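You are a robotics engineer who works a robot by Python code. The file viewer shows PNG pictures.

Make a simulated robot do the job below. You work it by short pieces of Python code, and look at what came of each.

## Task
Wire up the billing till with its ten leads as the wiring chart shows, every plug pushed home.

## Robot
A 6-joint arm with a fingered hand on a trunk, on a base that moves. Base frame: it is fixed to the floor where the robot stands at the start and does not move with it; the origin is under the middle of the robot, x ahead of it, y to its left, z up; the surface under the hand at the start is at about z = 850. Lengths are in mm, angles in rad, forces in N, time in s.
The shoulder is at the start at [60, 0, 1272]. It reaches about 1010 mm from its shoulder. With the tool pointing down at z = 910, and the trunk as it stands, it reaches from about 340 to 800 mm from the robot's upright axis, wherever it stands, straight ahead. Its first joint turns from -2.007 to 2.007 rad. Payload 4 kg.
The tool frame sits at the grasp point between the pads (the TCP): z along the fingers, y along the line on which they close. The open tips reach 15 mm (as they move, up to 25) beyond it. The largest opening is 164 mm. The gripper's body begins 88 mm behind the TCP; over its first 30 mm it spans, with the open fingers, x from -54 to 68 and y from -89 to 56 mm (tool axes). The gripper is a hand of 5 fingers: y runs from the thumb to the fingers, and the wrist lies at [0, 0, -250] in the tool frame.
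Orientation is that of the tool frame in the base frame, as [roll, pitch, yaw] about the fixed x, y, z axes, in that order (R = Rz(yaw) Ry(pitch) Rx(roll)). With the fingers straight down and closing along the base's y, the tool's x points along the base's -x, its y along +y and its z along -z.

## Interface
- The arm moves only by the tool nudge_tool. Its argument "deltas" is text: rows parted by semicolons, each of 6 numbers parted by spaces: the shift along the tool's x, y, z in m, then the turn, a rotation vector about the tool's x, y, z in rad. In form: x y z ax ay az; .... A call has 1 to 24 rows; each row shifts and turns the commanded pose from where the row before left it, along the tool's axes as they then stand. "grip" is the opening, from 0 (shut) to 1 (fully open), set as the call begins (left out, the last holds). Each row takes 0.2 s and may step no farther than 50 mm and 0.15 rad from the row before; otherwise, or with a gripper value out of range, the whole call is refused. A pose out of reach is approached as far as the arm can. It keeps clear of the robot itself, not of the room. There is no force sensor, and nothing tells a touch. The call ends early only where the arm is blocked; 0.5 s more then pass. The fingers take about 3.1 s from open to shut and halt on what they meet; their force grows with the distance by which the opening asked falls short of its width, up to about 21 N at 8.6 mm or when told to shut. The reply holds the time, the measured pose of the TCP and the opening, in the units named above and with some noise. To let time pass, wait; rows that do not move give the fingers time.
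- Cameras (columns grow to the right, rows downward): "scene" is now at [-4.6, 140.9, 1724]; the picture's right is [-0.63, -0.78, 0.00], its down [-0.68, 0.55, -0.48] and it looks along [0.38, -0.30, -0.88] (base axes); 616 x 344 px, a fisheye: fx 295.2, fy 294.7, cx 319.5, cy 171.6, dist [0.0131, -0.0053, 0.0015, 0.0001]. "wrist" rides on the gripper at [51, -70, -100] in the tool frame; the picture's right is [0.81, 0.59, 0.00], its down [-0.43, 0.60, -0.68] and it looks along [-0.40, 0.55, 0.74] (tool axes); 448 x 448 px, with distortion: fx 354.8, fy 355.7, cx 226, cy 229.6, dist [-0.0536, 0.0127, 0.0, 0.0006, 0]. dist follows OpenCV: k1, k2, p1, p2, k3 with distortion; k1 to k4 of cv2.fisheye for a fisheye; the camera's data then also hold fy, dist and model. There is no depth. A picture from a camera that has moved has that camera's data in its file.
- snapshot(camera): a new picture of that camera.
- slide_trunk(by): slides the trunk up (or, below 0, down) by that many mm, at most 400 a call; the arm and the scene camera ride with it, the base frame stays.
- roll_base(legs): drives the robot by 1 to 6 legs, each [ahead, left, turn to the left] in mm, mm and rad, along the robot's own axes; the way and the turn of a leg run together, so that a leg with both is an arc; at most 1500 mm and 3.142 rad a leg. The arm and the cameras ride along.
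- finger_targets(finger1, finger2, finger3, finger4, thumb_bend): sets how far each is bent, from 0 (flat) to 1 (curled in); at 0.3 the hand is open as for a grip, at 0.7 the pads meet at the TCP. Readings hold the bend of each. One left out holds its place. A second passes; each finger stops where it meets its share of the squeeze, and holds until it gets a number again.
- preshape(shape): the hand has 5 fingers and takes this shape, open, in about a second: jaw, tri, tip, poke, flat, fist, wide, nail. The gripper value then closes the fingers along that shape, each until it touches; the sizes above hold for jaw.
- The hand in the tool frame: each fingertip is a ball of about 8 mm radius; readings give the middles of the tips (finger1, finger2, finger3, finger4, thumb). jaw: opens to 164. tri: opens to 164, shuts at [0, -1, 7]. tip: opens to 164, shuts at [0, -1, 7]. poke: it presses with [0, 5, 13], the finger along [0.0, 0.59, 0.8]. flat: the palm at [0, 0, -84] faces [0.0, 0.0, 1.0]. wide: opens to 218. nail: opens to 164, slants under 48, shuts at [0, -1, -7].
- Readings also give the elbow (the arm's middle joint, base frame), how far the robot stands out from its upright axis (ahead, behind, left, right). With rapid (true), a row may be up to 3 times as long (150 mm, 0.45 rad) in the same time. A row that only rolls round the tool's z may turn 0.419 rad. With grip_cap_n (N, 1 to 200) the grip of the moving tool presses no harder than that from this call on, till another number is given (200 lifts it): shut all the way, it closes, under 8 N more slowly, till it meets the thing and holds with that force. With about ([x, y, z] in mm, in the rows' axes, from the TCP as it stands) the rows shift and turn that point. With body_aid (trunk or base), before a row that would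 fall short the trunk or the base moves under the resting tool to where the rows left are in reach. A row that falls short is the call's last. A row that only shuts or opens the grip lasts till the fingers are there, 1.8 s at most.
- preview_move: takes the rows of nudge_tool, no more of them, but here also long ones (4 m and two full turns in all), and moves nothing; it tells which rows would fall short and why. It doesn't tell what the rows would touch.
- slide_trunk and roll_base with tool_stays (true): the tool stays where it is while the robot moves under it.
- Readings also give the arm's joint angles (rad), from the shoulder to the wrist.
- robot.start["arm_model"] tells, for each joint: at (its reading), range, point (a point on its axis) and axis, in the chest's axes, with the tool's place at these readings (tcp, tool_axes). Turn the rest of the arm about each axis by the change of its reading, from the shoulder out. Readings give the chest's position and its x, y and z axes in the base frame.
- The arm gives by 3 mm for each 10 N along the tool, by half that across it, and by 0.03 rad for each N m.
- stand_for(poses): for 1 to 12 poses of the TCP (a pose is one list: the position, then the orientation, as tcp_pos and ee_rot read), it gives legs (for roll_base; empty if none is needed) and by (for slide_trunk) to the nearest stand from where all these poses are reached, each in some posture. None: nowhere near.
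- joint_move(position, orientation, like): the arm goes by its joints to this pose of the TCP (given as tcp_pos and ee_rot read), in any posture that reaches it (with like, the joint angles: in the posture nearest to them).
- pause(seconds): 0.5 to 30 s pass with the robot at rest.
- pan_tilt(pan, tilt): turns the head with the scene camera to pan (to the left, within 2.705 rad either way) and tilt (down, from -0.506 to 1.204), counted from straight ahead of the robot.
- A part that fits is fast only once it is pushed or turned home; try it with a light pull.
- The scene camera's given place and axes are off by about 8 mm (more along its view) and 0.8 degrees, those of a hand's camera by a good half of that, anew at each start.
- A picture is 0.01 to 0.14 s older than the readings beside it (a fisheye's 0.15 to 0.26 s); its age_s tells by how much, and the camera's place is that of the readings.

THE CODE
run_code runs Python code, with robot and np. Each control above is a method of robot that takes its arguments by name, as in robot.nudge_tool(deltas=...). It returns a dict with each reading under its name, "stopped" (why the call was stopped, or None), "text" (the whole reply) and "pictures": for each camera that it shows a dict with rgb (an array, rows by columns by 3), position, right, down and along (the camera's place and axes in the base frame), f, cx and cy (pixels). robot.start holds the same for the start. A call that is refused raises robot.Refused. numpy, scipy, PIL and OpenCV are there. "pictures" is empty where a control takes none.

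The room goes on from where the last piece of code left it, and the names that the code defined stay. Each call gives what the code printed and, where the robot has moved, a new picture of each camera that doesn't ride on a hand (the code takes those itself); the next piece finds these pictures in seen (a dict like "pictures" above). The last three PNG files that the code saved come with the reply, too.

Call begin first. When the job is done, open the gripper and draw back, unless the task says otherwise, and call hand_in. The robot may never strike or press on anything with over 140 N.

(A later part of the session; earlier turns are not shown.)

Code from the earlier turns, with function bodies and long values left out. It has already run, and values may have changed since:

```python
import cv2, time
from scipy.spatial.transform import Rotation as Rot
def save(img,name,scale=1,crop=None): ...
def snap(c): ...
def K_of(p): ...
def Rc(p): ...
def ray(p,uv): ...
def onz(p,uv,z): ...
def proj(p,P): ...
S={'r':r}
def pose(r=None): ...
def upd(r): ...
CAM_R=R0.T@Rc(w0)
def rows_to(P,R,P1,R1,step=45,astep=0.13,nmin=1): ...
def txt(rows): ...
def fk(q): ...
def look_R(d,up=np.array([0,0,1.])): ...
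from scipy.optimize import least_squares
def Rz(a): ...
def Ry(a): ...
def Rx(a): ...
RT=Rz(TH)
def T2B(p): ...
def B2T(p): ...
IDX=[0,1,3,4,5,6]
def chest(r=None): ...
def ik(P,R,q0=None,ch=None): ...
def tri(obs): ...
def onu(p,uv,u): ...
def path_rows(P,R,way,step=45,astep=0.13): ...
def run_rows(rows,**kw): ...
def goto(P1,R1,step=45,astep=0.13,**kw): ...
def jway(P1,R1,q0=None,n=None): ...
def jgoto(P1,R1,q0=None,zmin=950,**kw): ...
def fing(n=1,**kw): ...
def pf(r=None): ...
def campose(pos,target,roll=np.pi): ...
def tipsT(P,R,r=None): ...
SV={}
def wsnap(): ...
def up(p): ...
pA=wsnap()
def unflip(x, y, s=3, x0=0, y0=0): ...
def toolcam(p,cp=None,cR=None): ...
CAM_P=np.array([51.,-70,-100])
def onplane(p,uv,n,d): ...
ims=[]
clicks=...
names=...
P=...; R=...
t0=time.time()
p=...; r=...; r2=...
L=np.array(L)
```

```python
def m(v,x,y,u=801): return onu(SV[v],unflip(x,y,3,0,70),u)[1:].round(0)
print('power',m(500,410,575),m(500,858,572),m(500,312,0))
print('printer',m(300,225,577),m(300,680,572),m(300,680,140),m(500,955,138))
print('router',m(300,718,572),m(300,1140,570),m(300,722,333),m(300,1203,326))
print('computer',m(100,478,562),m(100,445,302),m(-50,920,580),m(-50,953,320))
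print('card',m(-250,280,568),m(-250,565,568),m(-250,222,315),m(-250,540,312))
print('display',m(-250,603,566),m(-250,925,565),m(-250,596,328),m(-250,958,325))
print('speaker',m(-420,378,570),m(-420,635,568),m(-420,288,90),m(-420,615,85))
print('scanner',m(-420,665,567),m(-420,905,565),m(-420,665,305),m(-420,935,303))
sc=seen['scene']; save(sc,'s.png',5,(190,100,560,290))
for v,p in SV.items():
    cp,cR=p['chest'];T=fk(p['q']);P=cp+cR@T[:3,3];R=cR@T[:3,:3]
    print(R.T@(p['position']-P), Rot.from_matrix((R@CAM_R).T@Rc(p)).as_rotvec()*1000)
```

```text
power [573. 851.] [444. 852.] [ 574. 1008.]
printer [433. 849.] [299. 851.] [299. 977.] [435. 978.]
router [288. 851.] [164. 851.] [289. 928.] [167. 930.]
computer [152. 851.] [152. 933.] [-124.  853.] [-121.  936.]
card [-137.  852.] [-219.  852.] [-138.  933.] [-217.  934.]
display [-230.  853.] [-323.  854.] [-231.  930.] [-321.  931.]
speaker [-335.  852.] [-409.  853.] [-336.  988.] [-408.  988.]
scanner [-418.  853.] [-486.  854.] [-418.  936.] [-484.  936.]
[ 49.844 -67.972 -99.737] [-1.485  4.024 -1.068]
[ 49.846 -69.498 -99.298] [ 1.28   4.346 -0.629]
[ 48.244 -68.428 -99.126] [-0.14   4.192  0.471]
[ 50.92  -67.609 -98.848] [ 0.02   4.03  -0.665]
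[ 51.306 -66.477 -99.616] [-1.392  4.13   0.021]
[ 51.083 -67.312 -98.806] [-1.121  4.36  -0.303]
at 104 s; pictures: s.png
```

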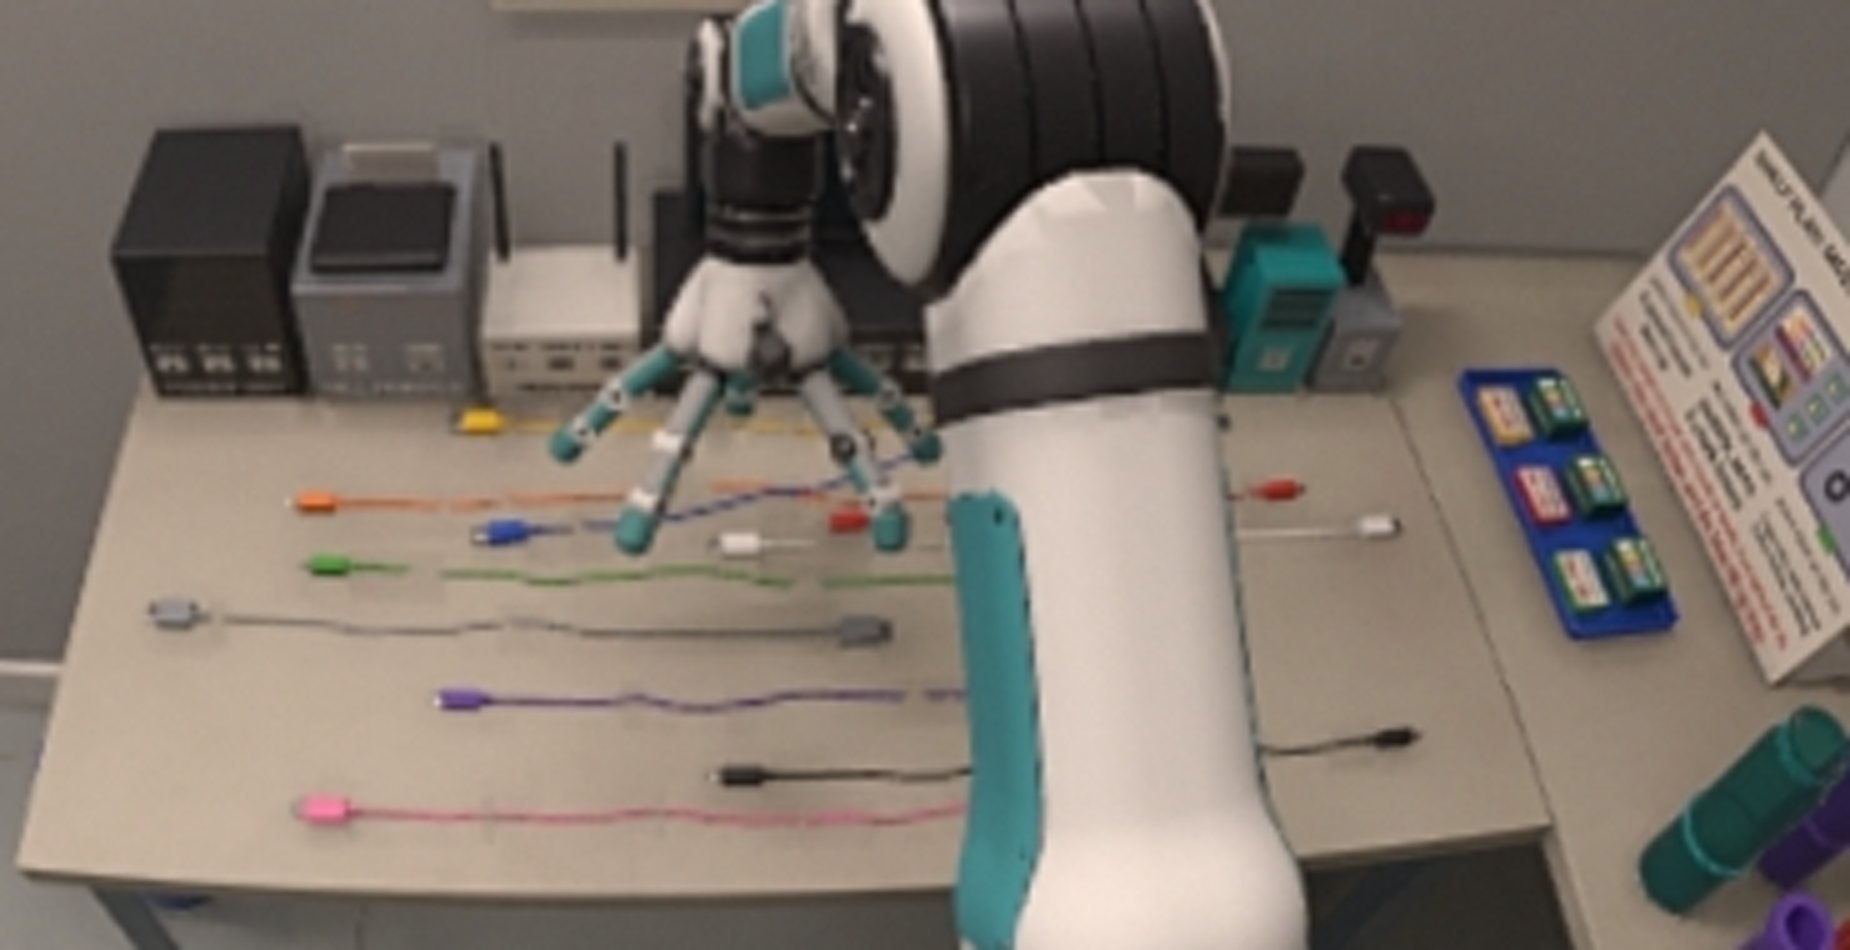

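```python
def handpts(P,R,tips=None):
    tips=np.array(S['r']['fingertips']) if tips is None else tips
    pts=[np.r_[t,10] for t in tips]+[[0,0,-105,58],[51,-70,-105,26],[0,0,-180,45],[0,0,-250,55]]
    pts=np.array(pts,float); return B2T(P+pts[:,:3]@R.T),pts[:,3]
def clear(P,R):
    X,rad=handpts(P,R)
    return min((X[:,2]-rad-865).min(), np.maximum(795-X[:,0]-rad, X[:,2]-rad-1130).min(), (X[:,1]-rad+570).min())
rng=np.random.default_rng(1)
views=[]
qprev=np.array(S['r']['joint angles'])
for roll,vv in [(np.pi,0),(np.pi+0.7,150),(np.pi+1.4,300),(np.pi+2.1,150),(np.pi+2.6,0),(np.pi+2.0,-200),(np.pi+1.2,-250),(np.pi+0.4,-100),(np.pi-0.6,50),(np.pi-1.3,200),(np.pi-1.9,100),(np.pi-1.0,400),(np.pi,420)]:
    for k in range(300):
        el=rng.uniform(0.55,1.15); az=rng.uniform(-0.6,0.6); d=rng.uniform(230,360)
        tg=np.array([800,vv,895.]); pos=tg+d*np.array([-np.cos(el)*np.cos(az),np.cos(el)*np.sin(az),np.sin(el)])
        P,R=campose(pos,tg+rng.normal(0,15,3),roll)
        if clear(P,R)<30: continue
        q,e=ik(P,R,qprev)
        if e>1e-4 or abs(q[5])>1.3 or q[3]<0.5 or np.abs(q-qprev).max()>1.3: continue
        cp,cR=chest(); ok=True
        for t in np.linspace(0,1,12):
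            T=fk(qprev+(q-qprev)*t)
            if clear(cp+cR@T[:3,3],cR@T[:3,:3])<25: ok=False;break
        if ok: break
    else: print('none',roll,vv); continue
    views.append((P,R,q)); qprev=q; print(round(roll,1),vv,round(d),round(el,2),round(az,2),q)
```

```text
3.1 0 331 0.62 0.15 [ 0.214  0.591  0.     1.863 -0.085  0.411 -0.421]
3.8 150 352 0.74 -0.13 [ 0.239  0.641  0.     1.752  0.769  0.759 -0.924]
4.5 300 349 0.68 -0.4 [ 0.214  0.809  0.     1.757  1.447  0.954 -1.118]
5.2 150 350 0.77 0.06 [ 0.206  0.741  0.     2.214  2.59   1.128 -1.216]
5.7 0 319 0.85 -0.1 [ 0.603  0.916  0.     1.97   2.151  1.296 -0.783]
5.1 -200 347 1.05 0.52 [ 0.706  0.646  0.     1.942  2.052  0.691 -0.605]
4.3 -250 349 0.77 0.44 [ 0.841  0.698  0.     1.8    1.316  0.737 -0.837]
3.5 -100 335 0.62 -0.08 [ 0.62   0.716  0.     1.689  0.49   0.724 -1.078]
2.5 50 337 0.67 0.16 [-0.028  0.727  0.     1.659 -0.598  0.855 -0.156]
1.8 200 330 0.72 -0.33 [-0.267  0.713  0.     1.91  -1.594  0.753 -0.144]
1.2 100 350 0.79 -0.06 [-0.243  0.762  0.     1.982 -1.79   1.082 -0.235]
2.1 400 328 0.56 -0.24 [-0.528  1.048  0.     1.256 -0.892  1.108 -0.104]
3.1 420 350 0.59 0.22 [-0.488  0.971  0.     1.158 -0.272  0.879  0.496]
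at 104 s; pictures: none, as the robot has not moved
```

```python
CV=[];t0=time.time()
for P,R,q in views:
    r=jgoto(P,R,q,zmin=930)
    if r['stopped']: break
    CV.append(wsnap()); print(S['err'],np.abs(np.array(S['r']['joint angles'])-q).max().round(3),S['r']['chest position'])
print(time.time()-t0)
ims=[p['rgb'] for p in CV]+[np.zeros((448,448,3),np.uint8)]*(15-len(CV))
save(np.vstack([np.hstack(ims[i*5:i*5+5]) for i in range(3)]),'a.png',0.8)
```

```text
(array([2.94 , 0.453, 0.858]), array([-0.005,  0.003,  0.007])) 0.009 [1.2, 0.3, 1270.8]
(array([ 0.041, -0.862,  1.064]), array([ 0.004,  0.002, -0.003])) 0.007 [1.3, 0.3, 1270.8]
(array([-0.529,  1.554, -0.977]), array([-0.005, -0.004, -0.005])) 0.012 [1.5, 0.4, 1270.8]
(array([ 0.112, -0.087,  0.352]), array([ 0.006, -0.002,  0.006])) 0.009 [1.1, 0.4, 1270.8]
(array([-3.411,  0.324, -0.276]), array([-0.003,  0.002, -0.005])) 0.016 [2.5, -0.6, 1271.3]
(array([ 0.837, -0.353, -0.583]), array([0.003, 0.003, 0.003])) 0.012 [2.2, -0.8, 1271.3]
(array([ 2.702, -0.201, -0.191]), array([-0.005, -0.006, -0.004])) 0.014 [2.5, 0.7, 1272.5]
(array([-2.004,  2.521, -1.018]), array([-0.001,  0.002,  0.006])) 0.011 [1.6, -0.2, 1271.8]
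(array([0.127, 0.141, 0.463]), array([-0.001, -0.003,  0.004])) 0.006 [3.1, 1.0, 1271.5]
(array([-1.034,  1.033,  0.298]), array([ 0.005,  0.006, -0.003])) 0.02 [3.1, 0.9, 1272.0]
(array([ 1.602, -1.696,  2.368]), array([0.003, 0.002, 0.   ])) 0.006 [3.2, 0.8, 1272.0]
(array([-1.184,  0.536,  0.182]), array([ 0.   , -0.005,  0.002])) 0.02 [2.2, 3.2, 1273.0]
(array([ 2.479, -3.913, -0.752]), array([-0.002,  0.004, -0.002])) 0.007 [2.3, 3.1, 1273.0]
50.671807289123535
at 140 s; pictures: scene, a.png
```

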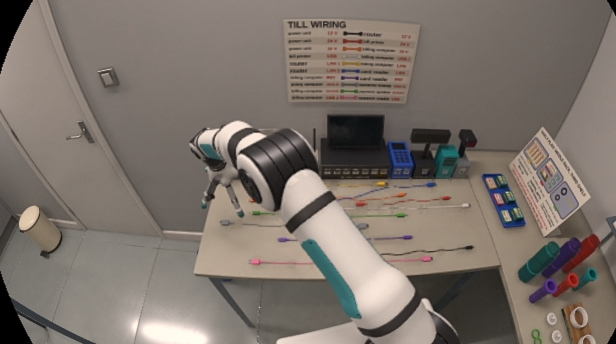

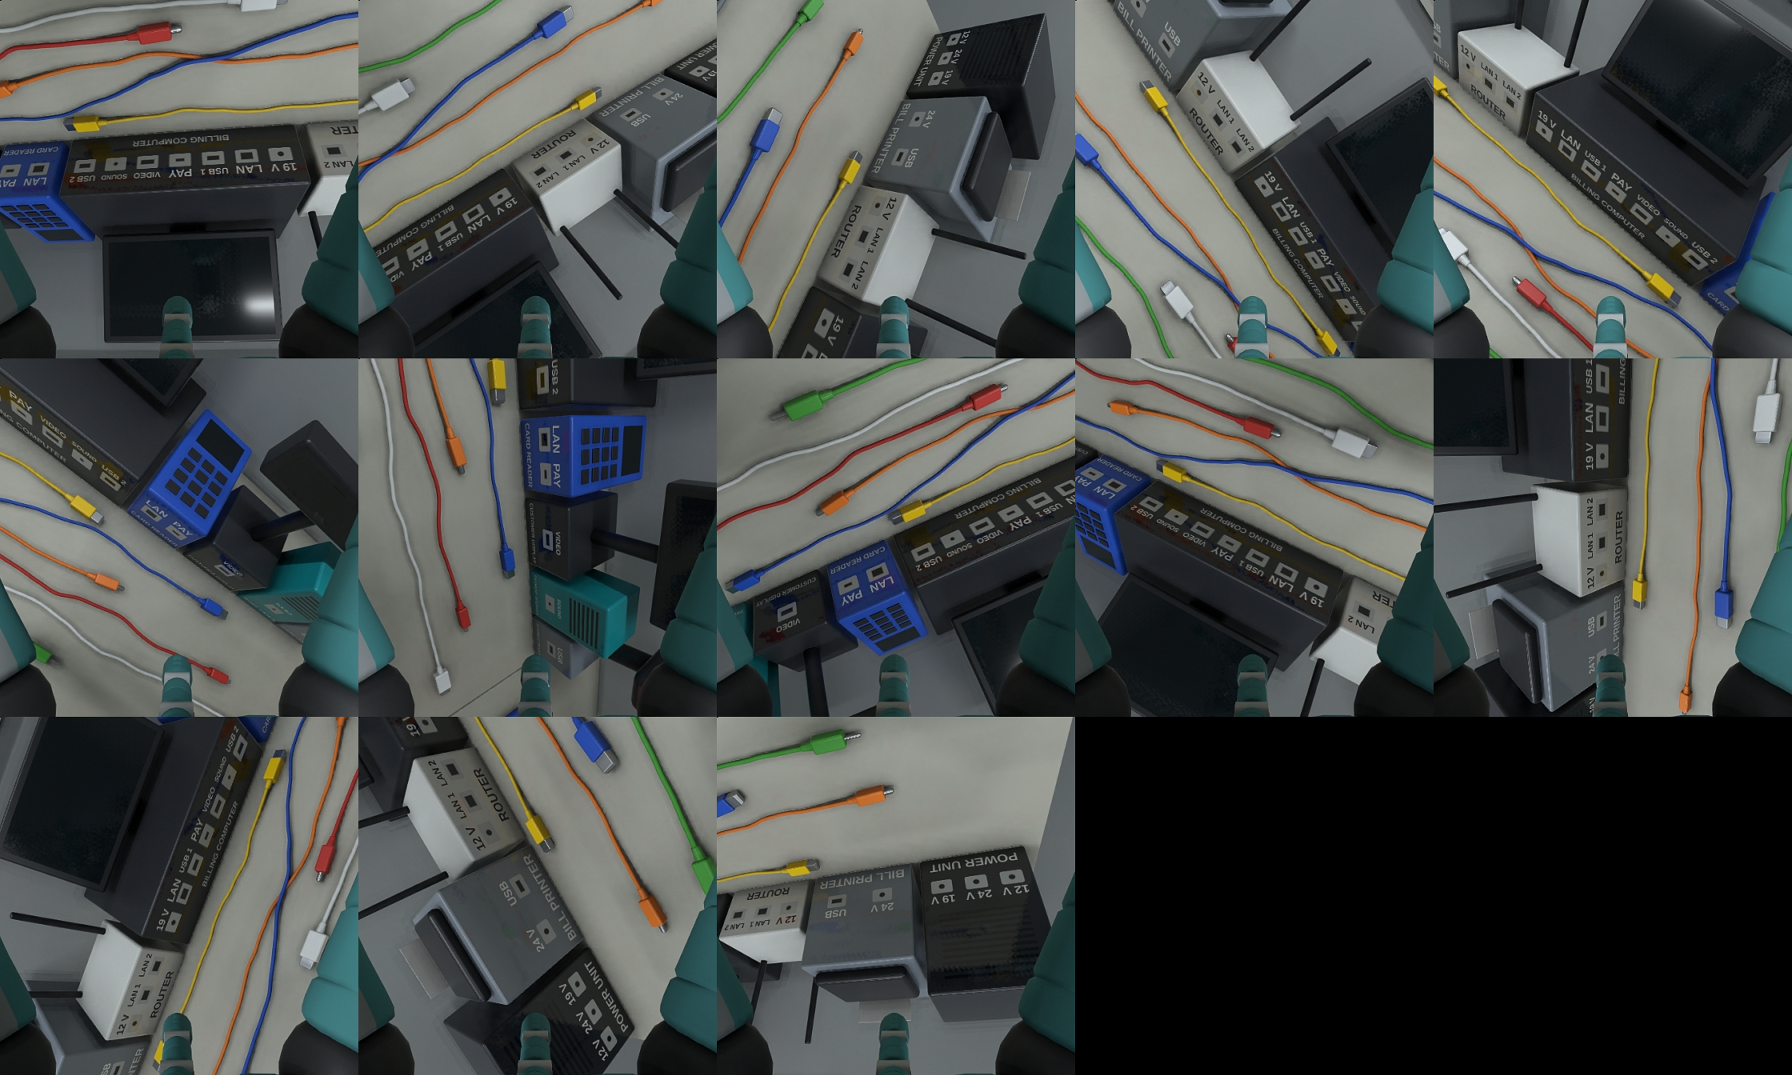

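```python
def rect(p,o,ex,ey,w,h,res=6,interp=cv2.INTER_CUBIC):
    # o centre (base frame), ex to the picture's right, ey to the picture's down
    xs=(np.arange(int(w*res))-(int(w*res)-1)/2)/res; ys=(np.arange(int(h*res))-(int(h*res)-1)/2)/res
    X,Y=np.meshgrid(xs,ys); Pts=o+X[...,None]*ex+Y[...,None]*ey
    c=(Pts.reshape(-1,3)-np.array(p['position']))@Rc(p)
    x=c[:,0]/c[:,2];y=c[:,1]/c[:,2];r2=x*x+y*y
    d=p['dist']
    if p['model']=='fisheye':
        r_=np.sqrt(r2)+1e-12;th=np.arctan(r_);f=th*(1+d[0]*th**2+d[1]*th**4+d[2]*th**6+d[3]*th**8)/r_; xd=x*f;yd=y*f
    else:
        f=1+d[0]*r2+d[1]*r2*r2+d[4]*r2**3
        xd=x*f+2*d[2]*x*y+d[3]*(r2+2*x*x); yd=y*f+d[2]*(r2+2*y*y)+2*d[3]*x*y
    U=(p['f']*xd+p['cx']);V=(p['fy']*yd+p['cy']); U[(c[:,2]<=0)]=-100
    return cv2.remap(p['rgb'],U.reshape(X.shape).astype(np.float32),V.reshape(X.shape).astype(np.float32),interp)
EU,EV,EZ=RT[:,0],RT[:,1],RT[:,2]
SOCK={n:np.array([801,v,895.]) for n,v in zip(names,[549,509.5,469.5,396.5,336.2,266.5,226.7,186.8,127.9,89.9,52,14.2,-23.7,-61.3,-99,-157.9,-195.8,-276.6,-371.3,-452])}
TYPE=dict(zip(names,['bar','bar','bar','bar','usb','bar','lan','lan','bar','lan','usb','pay','vid','snd','usb','lan','pay','vid','snd','usb']))
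rows=[]
for v in [500,300,100,-50,-250,-420]:
    ns=list(clicks[v]); 
    for n in ns[:3] if v not in(100,) else ns[2:]:
        rows.append(rect(SV[v],T2B(SOCK[n]),-EV,-EZ,36,30,8))
print(len(rows)); rows+= [np.zeros_like(rows[0])]*(24-len(rows))
save(np.vstack([np.hstack(rows[i*6:i*6+6]) for i in range(4)]),'a.png')
```

```text
21
at 140 s; pictures: a.png
```

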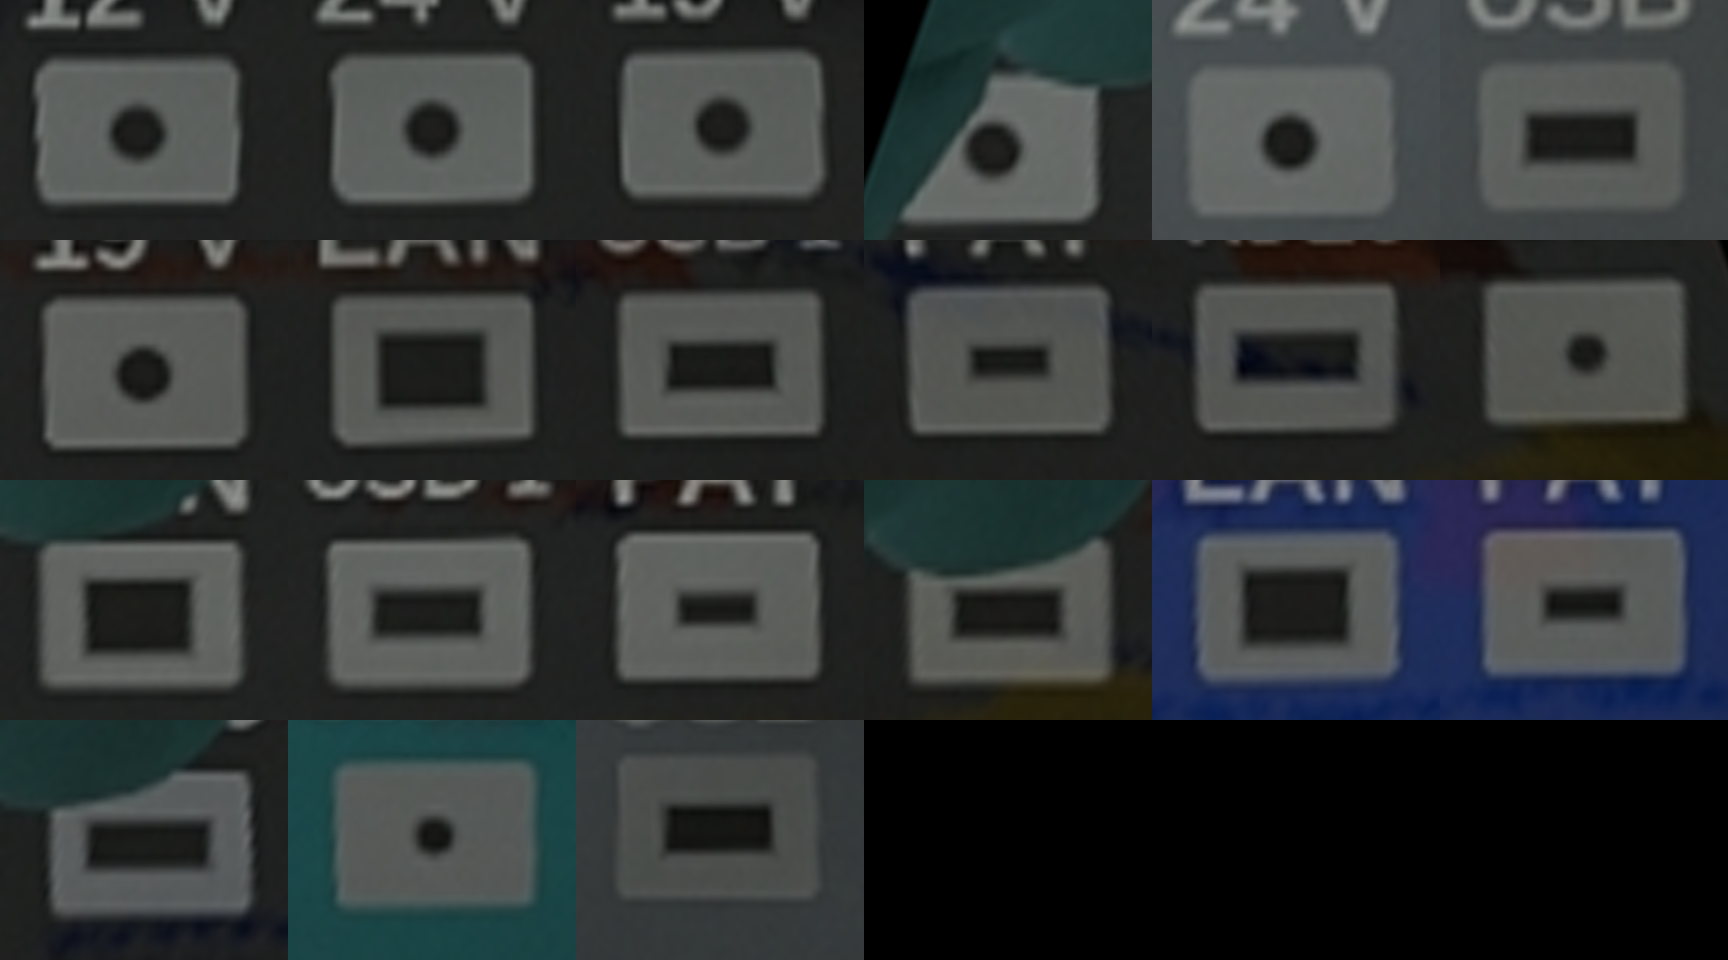

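```python
HOLE={'bar':(7,7),'snd':(5,5),'lan':(13.3,9.3),'usb':(13.6,6),'pay':(9.8,4),'vid':(15.5,6)}
def templ(t,res=6,W=21,H=14):
    ss=4; xs=(np.arange(W*res*ss)-(W*res*ss-1)/2)/res/ss; ys=(np.arange(H*res*ss)-(H*res*ss-1)/2)/res/ss
    X,Y=np.meshgrid(xs,ys); a,b=HOLE[t]
    m=(X**2+Y**2<(a/2)**2) if t in('bar','snd') else ((abs(X)<a/2)&(abs(Y)<b/2))
    im=cv2.resize((1-m).astype(np.float32),(W*res,H*res),interpolation=cv2.INTER_AREA)
    return cv2.GaussianBlur(im,(0,0),0.5*res)
TPL={t:templ(t) for t in HOLE}
def subpix(M,i,j):
    def f(a,b,c): d=a-2*b+c; return 0 if d==0 else 0.5*(a-c)/d
    return i+(f(M[i-1,j],M[i,j],M[i+1,j]) if 0<i<M.shape[0]-1 else 0), j+(f(M[i,j-1],M[i,j],M[i,j+1]) if 0<j<M.shape[1]-1 else 0)
def findsock(p,n,sr=9):
    c=T2B(SOCK[n]); uv=proj(p,c)
    if not(14<uv[0]<434 and 14<uv[1]<434) or (c-p['position'])@p['along']<50: return None
    im=rect(p,c,-EV,-EZ,21+2*sr,14+2*sr,6).astype(np.float32).mean(2)
    M=cv2.matchTemplate(im,TPL[TYPE[n]],cv2.TM_CCOEFF_NORMED); i,j=np.unravel_index(M.argmax(),M.shape)
    sc=M[i,j]; i,j=subpix(M,i,j)
    X=c-EV*(j/6-sr)-EZ*(i/6-sr)
    return proj(p,X),sc,B2T(X)
ALL=list(SV.values())+CV
OBS=[]
for k,p in enumerate(ALL):
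    o=[]
    for n in names:
        f=findsock(p,n)
        if f and f[1]>0.85: OBS.append((k,n,f[0])); o.append(n)
    print(k,o)
def srcpose(p,src):
    if src=='cam': R=Rc(p)@CAM_R.T; return np.array(p['position'])-R@CAM_P,R
    if src=='tcp': return p['tool']
    if src=='fk':
        cp,cR=p['chest'];T=fk(p['q']);return cp+cR@T[:3,3],cR@T[:3,:3]
def withpose(p,pos,R):
    q=dict(p);q['position']=pos;q['right'],q['down'],q['along']=R.T;return q
def ba(src,free=False,intr=False):
    PS=[srcpose(p,src) for p in ALL]
    def unpack(x): return x[:3],x[3:6],x[6:9],x[9:69].reshape(20,3),x[69:].reshape(-1,6)
    def f(x):
        dp,dr,di,so,dv=unpack(x); res=[]
        for k,p in enumerate(ALL):
            P,R=PS[k]
            if free: P=P+dv[k,:3];R=Rot.from_rotvec(dv[k,3:]/1000).as_matrix()@R
            q=withpose(p,P+R@(CAM_P+dp),R@CAM_R@Rot.from_rotvec(dr/1000).as_matrix())
            if intr: q['f']=p['f']+di[0];q['fy']=p['fy']+di[0];q['cx']=p['cx']+di[1];q['cy']=p['cy']+di[2]
            ob=[o for o in OBS if o[0]==k]
            res.append((proj(q,T2B([so[names.index(o[1])] for o in ob])).reshape(-1,2)-np.array([o[2] for o in ob])).ravel())
        res=np.concatenate(res)
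        return np.r_[res,di*0.01,(so-np.array([SOCK[n] for n in names])).ravel()*0.005,(dv/np.array([.6,.6,.6,1.5,1.5,1.5])*0.15).ravel()]
    x0=np.r_[np.zeros(9),np.array([SOCK[n] for n in names]).ravel(),np.zeros(6*len(ALL) if free else 0)]
    s=least_squares(f,x0,loss='soft_l1',f_scale=0.5)
    print(src,free,intr,'rms',np.sqrt(np.mean(s.fun[:2*len(OBS)]**2)).round(3),s.x[:9])
    return unpack(s.x),s
for src in ['cam','tcp','fk']: out,s_=ba(src)
```

```text
0 ['RL1', 'RL2', 'C19', 'CLAN', 'CU1', 'CPAY', 'CVID', 'CSND']
1 ['B24', 'BUSB', 'R12', 'RL1', 'RL2']
2 ['P12', 'P24', 'P19', 'B24', 'BUSB']
3 ['CLAN', 'CU1', 'CPAY', 'CVID', 'CSND', 'CU2', 'KLAN', 'KPAY']
4 ['CU2', 'KLAN', 'KPAY', 'DVID', 'SSND']
5 ['DVID', 'SSND', 'NUSB']
6 ['RL2', 'C19', 'CLAN', 'CU1', 'CPAY', 'CVID', 'CSND', 'CU2', 'KLAN']
7 ['B24', 'BUSB', 'R12', 'RL1', 'RL2', 'C19', 'CLAN', 'CU1', 'CPAY']
8 ['B24', 'BUSB', 'R12', 'RL1', 'RL2', 'C19']
9 ['RL1', 'RL2', 'C19', 'CLAN', 'CU1', 'CPAY', 'CVID']
10 ['C19', 'CLAN', 'CU1', 'CPAY', 'CVID', 'CSND', 'CU2']
11 ['CPAY', 'CVID', 'CSND', 'CU2', 'KLAN', 'KPAY']
12 ['CU2', 'KLAN', 'KPAY', 'DVID', 'SSND', 'NUSB']
13 ['CU1', 'CPAY', 'CVID', 'CSND', 'CU2', 'KLAN', 'KPAY', 'DVID']
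14 ['RL2', 'C19', 'CLAN', 'CU1', 'CPAY', 'CVID', 'CSND', 'CU2', 'KLAN', 'KPAY']
15 ['BUSB', 'R12', 'RL1', 'RL2', 'C19', 'CLAN', 'CU1']
16 ['R12', 'RL1', 'RL2', 'C19', 'CLAN', 'CU1', 'CPAY', 'CVID']
17 ['P12', 'P24', 'P19', 'B24', 'BUSB', 'R12', 'RL1', 'RL2']
18 ['P12', 'P24', 'P19', 'B24', 'BUSB', 'R12', 'RL1', 'RL2']
cam False False rms 0.618 [ 2.468  2.037 -0.61  -5.44   2.502  7.011  0.     0.     0.   ]
tcp False False rms 0.644 [-0.483  2.317 -1.374  0.444 11.963  7.94  -0.     0.    -0.   ]
fk False False rms 0.907 [ 1.283  4.436 -0.1   -2.14   6.085  8.171 -0.     0.     0.   ]
at 140 s; pictures: none, as the robot has not moved
```

```python
for src in ['cam','tcp']:
  for intr in [False,True]:
    out,s_=ba(src,True,intr)
    if not intr: print(out[4].round(1)); print(out[3].round(1))
    print(out[4].std(0))
```

```text
cam True False rms 0.068 [ 2.375  3.114 -2.121 -0.634  1.114  6.827  0.    -0.    -0.   ]
[[ 0.   0.5  0.2  1.2 -0.4 -0.4]
 [ 0.6  0.1 -0.7  0.5  0.1  0.4]
 [-0.1  0.4 -1.2  0.8  0.8  0.4]
 [-0.6  0.1  0.1 -0.5  0.3 -0.4]
 [-0.3 -0.3  0.1  1.1 -0.3  0.5]
 [-0.2  0.5 -0.1  1.  -0.   0.1]
 [ 0.6 -1.1 -0.5 -1.2  0.2  0.2]
 [ 0.3  0.7  0.6  1.7 -1.2 -1. ]
 [-0.1 -0.5 -0.8  0.9  0.5 -1.5]
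 [-0.4  0.  -0.3  1.4  0.3  0.7]
 [-0.7  0.2  0.1  1.8  0.1 -0.1]
 [-0.5 -0.3  0.1  1.4  0.   0.1]
 [-0.1  0.   0.3 -1.5  0.2  0. ]
 [ 0.9  0.6  0.3 -0.2 -0.7  0.5]
 [-0.3 -0.2  0.2 -1.5  0.4  0.5]
 [ 1.2 -0.5  0.3 -1.4 -0.9  1.7]
 [-0.2 -0.1  0.5 -1.9  0.1  0.6]
 [-0.5 -0.1 -0.1 -0.9  0.6  0.5]
 [ 0.5 -0.1  0.7 -0.1 -1.2  0.2]]
[[ 800.7  554.1  895.3]
 [ 800.6  514.   895.5]
 [ 800.4  473.8  895.7]
 [ 800.2  400.8  896.1]
 [ 800.5  340.6  896. ]
 [ 800.7  271.6  896.1]
 [ 800.8  231.5  896.2]
 [ 800.9  191.5  896.3]
 [ 801.5  132.6  896.1]
 [ 801.4   94.6  896.3]
 [ 801.3   56.5  896.6]
 [ 801.5   18.6  896.6]
 [ 801.4  -19.3  896.9]
 [ 801.3  -57.2  897.1]
 [ 801.6  -95.2  897. ]
 [ 801.6 -154.   897.3]
 [ 801.6 -191.9  897.5]
 [ 801.9 -272.5  897.5]
 [ 802.1 -367.   897.7]
 [ 802.7 -447.5  897.6]]
[0.517 0.426 0.489 1.208 0.559 0.661]
cam True True rms 0.067 [ 1.561  2.435 -0.362  0.904 -0.053  7.023 -1.035 -1.579 -1.878]
[0.557 0.445 0.452 0.993 0.54  0.516]
tcp True False rms 0.07 [ 1.543  3.654 -1.112 -0.482  5.385  7.031 -0.    -0.     0.   ]
[[ 0.2 -0.7 -0.2  0.4 -0.1 -1.4]
 [-0.5  0.3 -0.3  0.7  0.4  0.1]
 [ 0.  -0.3 -0.3 -0.3  0.3  0.1]
 [ 0.2 -0.7  0.1 -2.2  0.3  0.4]
 [ 0.2  0.5  0.8  1.  -0.9  1.4]
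 [-0.1  0.4 -0.3  1.5  0.  -0.5]
 [ 0.1  0.2 -0.3  0.3  0.1  0.5]
 [ 0.7  0.6 -0.7  0.6  0.  -0.5]
 [ 0.7  0.4 -0.2  1.6 -0.7 -0.2]
 [-0.7 -0.  -0.2  1.2  0.5  0.5]
 [-0.6 -0.1  0.3  1.1 -0.   0.1]
 [-0.4 -0.3  0.9  2.2 -0.7 -0.3]
 [-0.9  0.7  0.1 -1.5  1.2  0.9]
 [ 0.4 -0.4  0.2 -0.6 -0.4 -1.2]
 [-0.3 -0.9  0.1 -0.8  0.1  0.5]
 [ 0.3 -0.5  0.8 -0.  -1.1  0.4]
 [-0.3  0.7 -0.5 -0.5  1.1  1. ]
 [-0.1 -0.9 -0.6 -0.4  0.6 -0.2]
 [ 1.   1.1  0.3  0.2 -0.9  2.6]]
[[ 800.6  554.3  893.5]
 [ 800.4  513.9  893.8]
 [ 800.2  473.6  894.1]
 [ 800.   400.3  894.4]
 [ 800.3  340.   894.4]
 [ 800.4  270.9  894.6]
 [ 800.4  230.8  894.8]
 [ 800.6  190.8  894.9]
 [ 801.3  131.9  894.6]
 [ 801.2   93.8  894.8]
 [ 801.1   55.8  895.2]
 [ 801.3   17.8  895.2]
 [ 801.1  -20.1  895.4]
 [ 801.1  -58.   895.6]
 [ 801.4  -96.   895.5]
 [ 801.4 -154.9  895.9]
 [ 801.4 -192.8  896. ]
 [ 801.9 -273.4  895.8]
 [ 802.6 -368.3  895.6]
 [ 803.5 -449.4  895.1]]
[0.484 0.575 0.457 1.082 0.631 0.878]
tcp True True rms 0.069 [ 1.771  1.82   0.075  1.606  4.213  7.169  0.593 -1.382 -2.882]
[0.458 0.555 0.453 0.937 0.629 0.711]
at 140 s; pictures: none, as the robot has not moved
```

```python
for p in ALL:
    P,R=p['tool']; Pc,Rc_=srcpose(p,'cam'); Pf,Rf=srcpose(p,'fk')
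    print((R.T@(Pc-P)).round(1),(Pc-P).round(1),(Rot.from_matrix(R.T@Rc_).as_rotvec()*1000).round(1),'|',(R.T@(Pf-P)).round(1),(Pf-P).round(1),(Rot.from_matrix(R.T@Rf).as_rotvec()*1000).round(1))
```

```text
[-1.4  1.6  0.3] [ 2.  -0.6  0.2] [-0.6  1.9 -1.6] | [-0.5 -0.8  0.1] [-0.5 -0.8 -0.2] [1.9 1.  1.9]
[ 0.4  0.8 -0.6] [0.4 0.7 0.7] [-3.4  2.1 -1.9] | [ 1.   0.1 -1.4] [-0.6  1.   1.3] [-2.8 -0.9  1.5]
[-1.8  2.3 -0.5] [ 2.5 -0.8  1.2] [-1.3  1.  -1.5] | [ 0.6  0.4 -1.4] [-0.2  0.7  1.4] [ 0.8 -1.6  1. ]
[-1.2  2.3  0. ] [ 2.5 -0.3  0.6] [-1.4  1.5 -4.4] | [-1.6 -0.4 -1.1] [-0.1 -1.6  1.2] [ 0.  -0.5 -1.2]
[ 0.4  2.8 -0.9] [2.2 1.5 1.4] [-2.2  2.2 -4. ] | [-0.3 -1.1 -1.2] [-1.2 -0.6  1. ] [ 0.7  0.5 -1.2]
[0.2 3.  0.7] [ 2.8  1.3 -0.1] [-2.3  1.4 -1.9] | [-0.3 -0.1 -0.4] [-0.1 -0.3  0.4] [ 0.3 -0.3  1.3]
[ 1.5  1.8 -0.5] [1.2 2.  0.7] [-3.1  3.  -2.1] | [ 0.5 -1.4  0.2] [-1.3 -0.  -0.6] [-0.9 -0.1  0.2]
[-0.3  1.7  1.7] [ 2.   0.6 -1.1] [-1.5  2.2 -3.6] | [-0.  -1.3  1. ] [-1.1  0.3 -1.2] [-1.5  0.7 -0. ]
[2.4 2.4 1.4] [2.8 1.6 1.7] [-0.   4.2 -2. ] | [-0.3 -1.2 -0. ] [-1.1  0.2 -0.5] [ 2.3  1.6 -0.5]
[1.1 0.1 0.9] [1.2 0.  0.7] [-1.9  2.3 -2.1] | [-1.1 -0.3 -1.2] [-1.5  0.1 -0.6] [-2.8 -2.1  0.4]
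[ 1.2 -0.1  1.7] [2.  0.1 0.8] [-2.   1.3 -2.4] | [ 0.6 -0.4  0.6] [0.7 0.3 0.6] [ 2.1  0.5 -0.9]
[ 1.8 -0.6  0.6] [ 1.5 -0.2  1.3] [-1.5  1.3 -0.8] | [ 0.7 -0.4  0.7] [1.  0.1 0.4] [ 0.6 -0.9 -0.3]
[ 0.8 -0.6  0. ] [0.2 0.9 0.4] [-1.6  2.7 -3.4] | [ 2.3 -2.4 -0.5] [0.  3.  1.6] [ 1.3  1.  -0.5]
[-0.2  1.3 -0.4] [ 1.2 -0.1  0.7] [-0.9  1.1 -0.3] | [ 0.4 -0.7 -0.9] [-0.9  0.2  0.7] [1.4 0.1 0.8]
[-1.1  0.8  0. ] [ 1.3 -0.4  0.2] [-3.5  2.6 -2.5] | [-0.3 -0.4 -0.5] [-0.1 -0.2  0.7] [ 1.6 -0.2 -1.4]
[-1.1 -0.1 -0.7] [0.6 0.7 0.9] [-3.1  4.  -0.8] | [-0.7 -1.9  0.2] [ 0.7 -1.3  1.4] [-1.5  1.5  0.2]
[-1.2  1.4  0.1] [ 1.   1.1 -1.1] [-2.8  1.7 -1.4] | [-0.3 -0.1  0. ] [0.3 0.1 0.2] [ 0.1 -0.5  1.2]
[-1.6  1.1  1.3] [ 2.3 -0.3 -0.6] [-1.6  2.2 -0.4] | [-0.4 -0.9 -1.5] [-0.6  0.1  1.7] [ 0.2 -1.2  0.1]
[0.7 2.7 0.9] [ 2.7  1.  -0.5] [-3.   2.3 -3.8] | [ 1.7  1.3 -2. ] [0.6 2.1 1.9] [-2.6  0.6 -0.3]
at 140 s; pictures: none, as the robot has not moved
```

```python
dRs=np.mean([Rot.from_matrix(p['tool'][1].T@srcpose(p,'cam')[1]).as_rotvec() for p in ALL],0)
CAM_R=Rot.from_rotvec(dRs).as_matrix()@CAM_R
u_,_,vt=np.linalg.svd(CAM_R);CAM_R=u_@vt
CAM_P=np.array([50.6,-69.7,-100])
BIAS=np.mean([srcpose(p,'cam')[0]-p['tool'][0] for p in ALL],0); print(CAM_R,BIAS)
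_sp=srcpose
def srcpose(p,src):
    if src!='fus': return _sp(p.get('raw',p),src)
    Pc,Rc_=_sp(p.get('raw',p),'cam'); P,R=p['tool']
    return (Pc-BIAS+P)/2, R@Rot.from_rotvec(Rot.from_matrix(R.T@Rc_).as_rotvec()/2).as_matrix()
out,s_=ba('fus'); out,s_=ba('fus',True); print(out[4].std(0)); print(out[3].round(1))
CAL_P=CAM_P+out[0]; CAL_R=CAM_R@Rot.from_rotvec(out[1]/1000).as_matrix()
SOCK={n:out[3][i].copy() for i,n in enumerate(names)}
def calib(p):
    raw={k:v for k,v in p.items() if k!='rgb'} if 'raw' not in p else p['raw']
    P,R=srcpose(p,'fus'); q=withpose(p,P+R@CAL_P,R@CAL_R); q['raw']=raw; q['P'],q['R']=P,R; return q
def wsnap(pause=True):
    r=upd(robot.pause(seconds=0.5)) if pause else S['r']
    p,_=snap('wrist'); p['tool']=pose(r); p['q']=r['joint angles']; p['tips']=np.array(r['fingertips']); p['chest']=chest(r); return calib(p)
tc=toolcam(pA,CAL_P,CAL_R)
im=cv2.resize(up(pA),None,fx=3,fy=3,interpolation=cv2.INTER_CUBIC)
def fl(uv,s=3,x0=0,y0=0): return (447-np.array(uv)-np.array([x0,y0])+0.5)*s-0.5
for t in pA['tips']:
    c=fl(proj(tc,t)); d=np.linalg.norm(t-CAL_P); cv2.circle(im,tuple(int(x) for x in c),int(8/d*355*3),(255,255,0),1)
save(im,'a.png',1.5,(350,100,1000,850))
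```

```text
[[ 0.809 -0.433 -0.398]
 [ 0.588  0.595  0.548]
 [-0.    -0.677  0.736]] [1.329 0.43  0.435]
fus False False rms 0.471 [ 1.096  1.888 -0.99  -2.537  6.016  7.31  -0.    -0.     0.   ]
fus True False rms 0.068 [ 2.172  3.243 -1.599 -0.404  1.438  6.716 -0.     0.    -0.   ]
[0.421 0.339 0.37  1.049 0.527 0.618]
[[ 800.   553.8  894.3]
 [ 799.9  513.5  894.5]
 [ 799.7  473.3  894.7]
 [ 799.5  400.2  895.1]
 [ 799.8  340.   895. ]
 [ 799.9  270.9  895.1]
 [ 800.   230.8  895.3]
 [ 800.2  190.8  895.4]
 [ 800.8  131.9  895.1]
 [ 800.7   93.8  895.3]
 [ 800.6   55.8  895.7]
 [ 800.8   17.8  895.7]
 [ 800.7  -20.1  895.9]
 [ 800.6  -57.9  896.1]
 [ 800.9  -96.   896. ]
 [ 800.9 -154.8  896.4]
 [ 800.9 -192.7  896.5]
 [ 801.3 -273.4  896.4]
 [ 801.8 -368.   896.4]
 [ 802.5 -448.8  896.1]]
at 140 s; pictures: a.png
```

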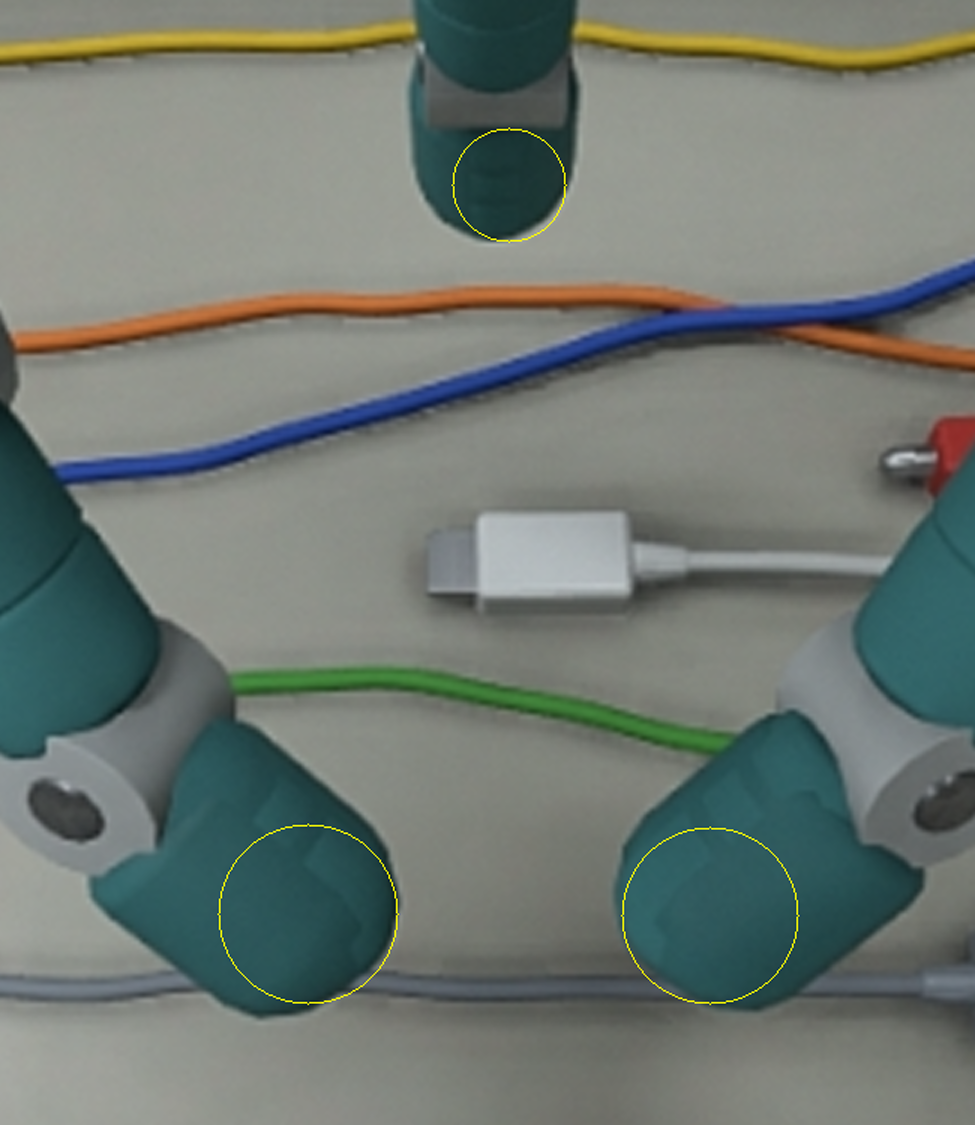

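```python
def downcam(u,v,z):
    Rcam=RT@np.array([[0,1,0],[1,0,0],[0,0,-1.]]).T; R=Rcam@CAM_R.T; return T2B([u,v,z])-R@CAM_P,R
OV=[]
for u,v in [(660,420),(500,400),(500,130),(660,130),(660,-130),(500,-130),(500,-380),(650,-380)]:
    P,R=downcam(u,v,1150); q,e=ik(P,R); print(u,v,q,round(e,4),clear(P,R))
```

```text
660 420 [-0.235  1.177  0.     0.862  0.354  1.414 -0.191] 0.4276 -24.456321742049568
500 400 [-0.316  1.001  0.     1.235  0.386  1.414 -0.196] 0.1762 70.55168232911569
500 130 [ 0.067  0.848  0.     1.548  0.128  1.414 -0.507] 0.0784 70.55168232911569
660 130 [ 0.104  1.022  0.     1.17   0.108  1.414 -0.511] 0.3193 -24.456321742049568
660 -130 [ 0.442  1.033  0.     1.15  -0.138  1.414 -0.788] 0.3257 -24.456321742049568
500 -130 [ 0.491  0.861  0.     1.525 -0.164  1.414 -0.795] 0.0851 70.55168232911569
500 -380 [ 0.835  1.019  0.     1.203 -0.395  1.414 -1.084] 0.1854 68.06663367174338
650 -380 [ 0.737  1.167  0.     0.888 -0.35   1.414 -1.065] 0.4094 -17.55063877193993
at 140 s; pictures: none, as the robot has not moved
```

```python
az=np.radians(-18); E_=np.array([np.cos(az),np.sin(az),0]); Z_=np.array([0,0,1.]); Y_=np.cross(E_,Z_)
def RG(th):  # tool -> grasp frame
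    c,s=np.cos(th),np.sin(th); return np.array([[c,0,s],[0,1,0],[s,0,-c]]).T@np.array([E_,Y_,Z_])
PIN=E_*5+Z_*7
def gpose(pT,yaw,th,pitch=0,roll=0):
    R=RT@Rz(yaw)@Ry(pitch)@Rx(roll)@RG(th); return T2B(pT)-R@PIN,R
D=np.radians
for pT,yaw in [([780,550,895],0),([780,190,895],0),([780,-450,895],0),([660,270,858],D(90)),([570,470,858],D(90)),([420,330,858],D(90)),([450,70,858],D(90)),([450,-420,858],D(-90)),([650,-450,858],D(-90)),([570,-10,858],D(-90)),([420,-220,858],D(-90))]:
    P,R=gpose(pT,yaw,D(30)); q,e=ik(P,R,[0,0.8,0,1.5,0,0.8,2 if yaw>0 else 2]); q2,e2=ik(P,R,[0,0.8,0,1.5,0,0.8,-2]); print(pT,q,round(e,3),q2,round(e2,3))
```

```text
[780, 550, 895] [-0.48   1.667  0.     0.206 -0.44   0.837  2.826] 0.129 [-0.516  1.462  0.     0.661 -0.798  0.607 -3.002] 0.231
[780, 190, 895] [-0.034  1.075  0.     1.389 -0.69   0.219  2.811] 0.0 [-0.043  1.062  0.     1.452 -1.147  0.175 -3.002] 0.057
[780, -450, 895] [0.921 1.671 0.    0.206 0.418 0.874 1.009] 0.02 [ 0.922  1.671  0.     0.206 -2.724 -0.874 -2.132] 0.02
[660, 270, 858] [ 0.054  1.158  0.     1.339  0.841  0.722 -0.159] 0.0 [ 0.054  1.158  0.     1.339  0.841  0.722 -0.159] 0.0
[570, 470, 858] [-0.308  1.136  0.     1.387  0.983  0.537  0.028] 0.0 [-0.308  1.136  0.     1.387  0.983  0.537  0.028] 0.0
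[420, 330, 858] [-0.21   0.871  0.     2.097  1.729  0.473 -0.913] 0.0 [-0.21   0.871  0.     2.097  1.729  0.473 -0.913] 0.0
[450, 70, 858] [ 0.454  0.87   0.     2.107  1.116  0.58  -0.962] 0.0 [ 0.454  0.87   0.     2.107  1.116  0.58  -0.962] 0.0
[450, -420, 858] [ 1.055  0.948  0.     1.692 -0.462  0.281  3.002] 0.286 [ 0.913  0.97   0.     1.8   -1.498  0.404 -2.068] 0.0
[650, -450, 858] [ 0.794  1.805  0.     0.035 -0.435  1.152  3.002] 0.172 [ 0.766  1.333  0.     0.967 -0.731  0.705 -2.808] 0.0
[570, -10, 858] [ 0.048  1.001  0.     1.711  2.316 -0.726  1.227] 0.0 [ 0.048  1.002  0.     1.712 -0.825  0.726 -1.915] 0.0
[420, -220, 858] [ 0.534  0.854  0.     2.174  1.485 -0.5    1.659] 0.0 [ 0.534  0.854  0.     2.174 -1.657  0.5   -1.482] 0.0
at 140 s; pictures: none, as the robot has not moved
```

```python
upd(robot.preshape(shape='poke')); pf()
pf(fing(2,thumb_bend=0.55))
pf(fing(3,finger2=0.55))
pf(fing(3,finger1=1.0))
pB=wsnap(); save(up(pB),'a.png',3)
cp,cR=chest()
for dz in [0,-150,-250,-350]:
  for pT,yaw in [([780,0,895],0),([780,-200,895],0),([780,100,895],0),([660,270,858],D(90)),([420,200,858],D(90)),([570,-10,858],D(-90))]:
    P,R=gpose(pT,yaw,D(30)); q,e=ik(P,R,[0,0.8,0,1.5,0 if yaw>=0 else 2.3,0.8 if yaw>=0 else -0.7,2 if yaw==0 else 0],(cp+[0,0,dz],cR)); print(dz,pT,q,round(e,3))
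```

```text
[0.75, 0.75, 0.75, 0.76, 0.82] [[24.2, -8.0, -27.7], [14.8, 20.0, -27.8], [-15.4, 21.0, -29.4], [-24.7, -7.5, -31.6], [-0.7, 1.7, 6.2]] 0.0
[0.75, 0.76, 0.75, 0.75, 0.37] [[26.4, -7.5, -31.9], [16.8, 21.8, -32.1], [-16.2, 21.8, -32.2], [-25.3, -7.8, -32.0], [0.3, -46.1, 9.8]] 46.7
[0.75, 0.61, 0.75, 0.75, 0.55] [[26.4, -7.5, -31.9], [18.0, 24.9, 0.2], [-16.2, 21.8, -32.2], [-25.3, -7.8, -32.0], [-0.4, -36.0, 4.9]] 37.7
[0.99, 0.55, 0.75, 0.75, 0.55] [[-20.1, 5.3, -45.2], [21.4, 30.9, 5.5], [-16.2, 21.8, -32.2], [-25.3, -7.8, -32.0], [-0.4, -36.0, 4.9]] 53.3
0 [780, 0, 895] [0.281 1.027 0.    1.495 0.188 0.096 1.673] 0.0
0 [780, -200, 895] [0.605 1.109 0.    1.318 0.694 0.28  0.901] 0.0
0 [780, 100, 895] [ 0.112  1.037  0.     1.473 -0.542  0.13   2.544] 0.0
0 [660, 270, 858] [ 0.054  1.158  0.     1.339  0.841  0.722 -0.159] 0.0
0 [420, 200, 858] [ 0.115  0.846  0.     2.207  1.555  0.521 -1.082] 0.0
0 [570, -10, 858] [ 0.048  1.001  0.     1.711  2.316 -0.726  1.227] 0.0
-150 [780, 0, 895] [0.282 0.729 0.    1.584 0.061 0.305 1.801] 0.0
-150 [780, -200, 895] [0.606 0.824 0.    1.413 0.425 0.444 1.187] 0.0
-150 [780, 100, 895] [ 0.112  0.741  0.     1.562 -0.209  0.325  2.204] 0.0
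-150 [660, 270, 858] [0.055 0.85  0.    1.473 0.718 0.847 0.014] 0.0
-150 [420, 200, 858] [ 0.116  0.388  0.     2.35   1.062  0.606 -0.506] 0.0
-150 [570, -10, 858] [ 0.049  0.659  0.     1.836  2.46  -0.885  1.02 ] 0.0
-250 [780, 0, 895] [0.282 0.577 0.    1.554 0.04  0.486 1.823] 0.0
-250 [780, -200, 895] [0.606 0.683 0.    1.381 0.317 0.605 1.311] 0.0
-250 [780, 100, 895] [ 0.113  0.59   0.     1.532 -0.138  0.502  2.126] 0.0
-250 [660, 270, 858] [0.055 0.689 0.    1.47  0.637 0.975 0.144] 0.0
-250 [420, 200, 858] [ 0.117  0.117  0.     2.346  0.793  0.773 -0.161] 0.0
-250 [570, -10, 858] [ 0.049  0.47   0.     1.833  2.54  -1.04   0.879] 0.0
-350 [780, 0, 895] [0.283 0.473 0.    1.452 0.029 0.692 1.835] 0.0
-350 [780, -200, 895] [0.607 0.591 0.    1.272 0.25  0.798 1.397] 0.0
-350 [780, 100, 895] [ 0.113  0.488  0.     1.429 -0.102  0.706  2.082] 0.0
-350 [660, 270, 858] [0.056 0.573 0.    1.392 0.575 1.135 0.27 ] 0.0
-350 [420, 200, 858] [ 0.117 -0.082  0.     2.261  0.639  0.989  0.08 ] 0.0
-350 [570, -10, 858] [ 0.05   0.327  0.     1.76   2.595 -1.221  0.75 ] 0.0
at 151 s; pictures: scene, a.png
```

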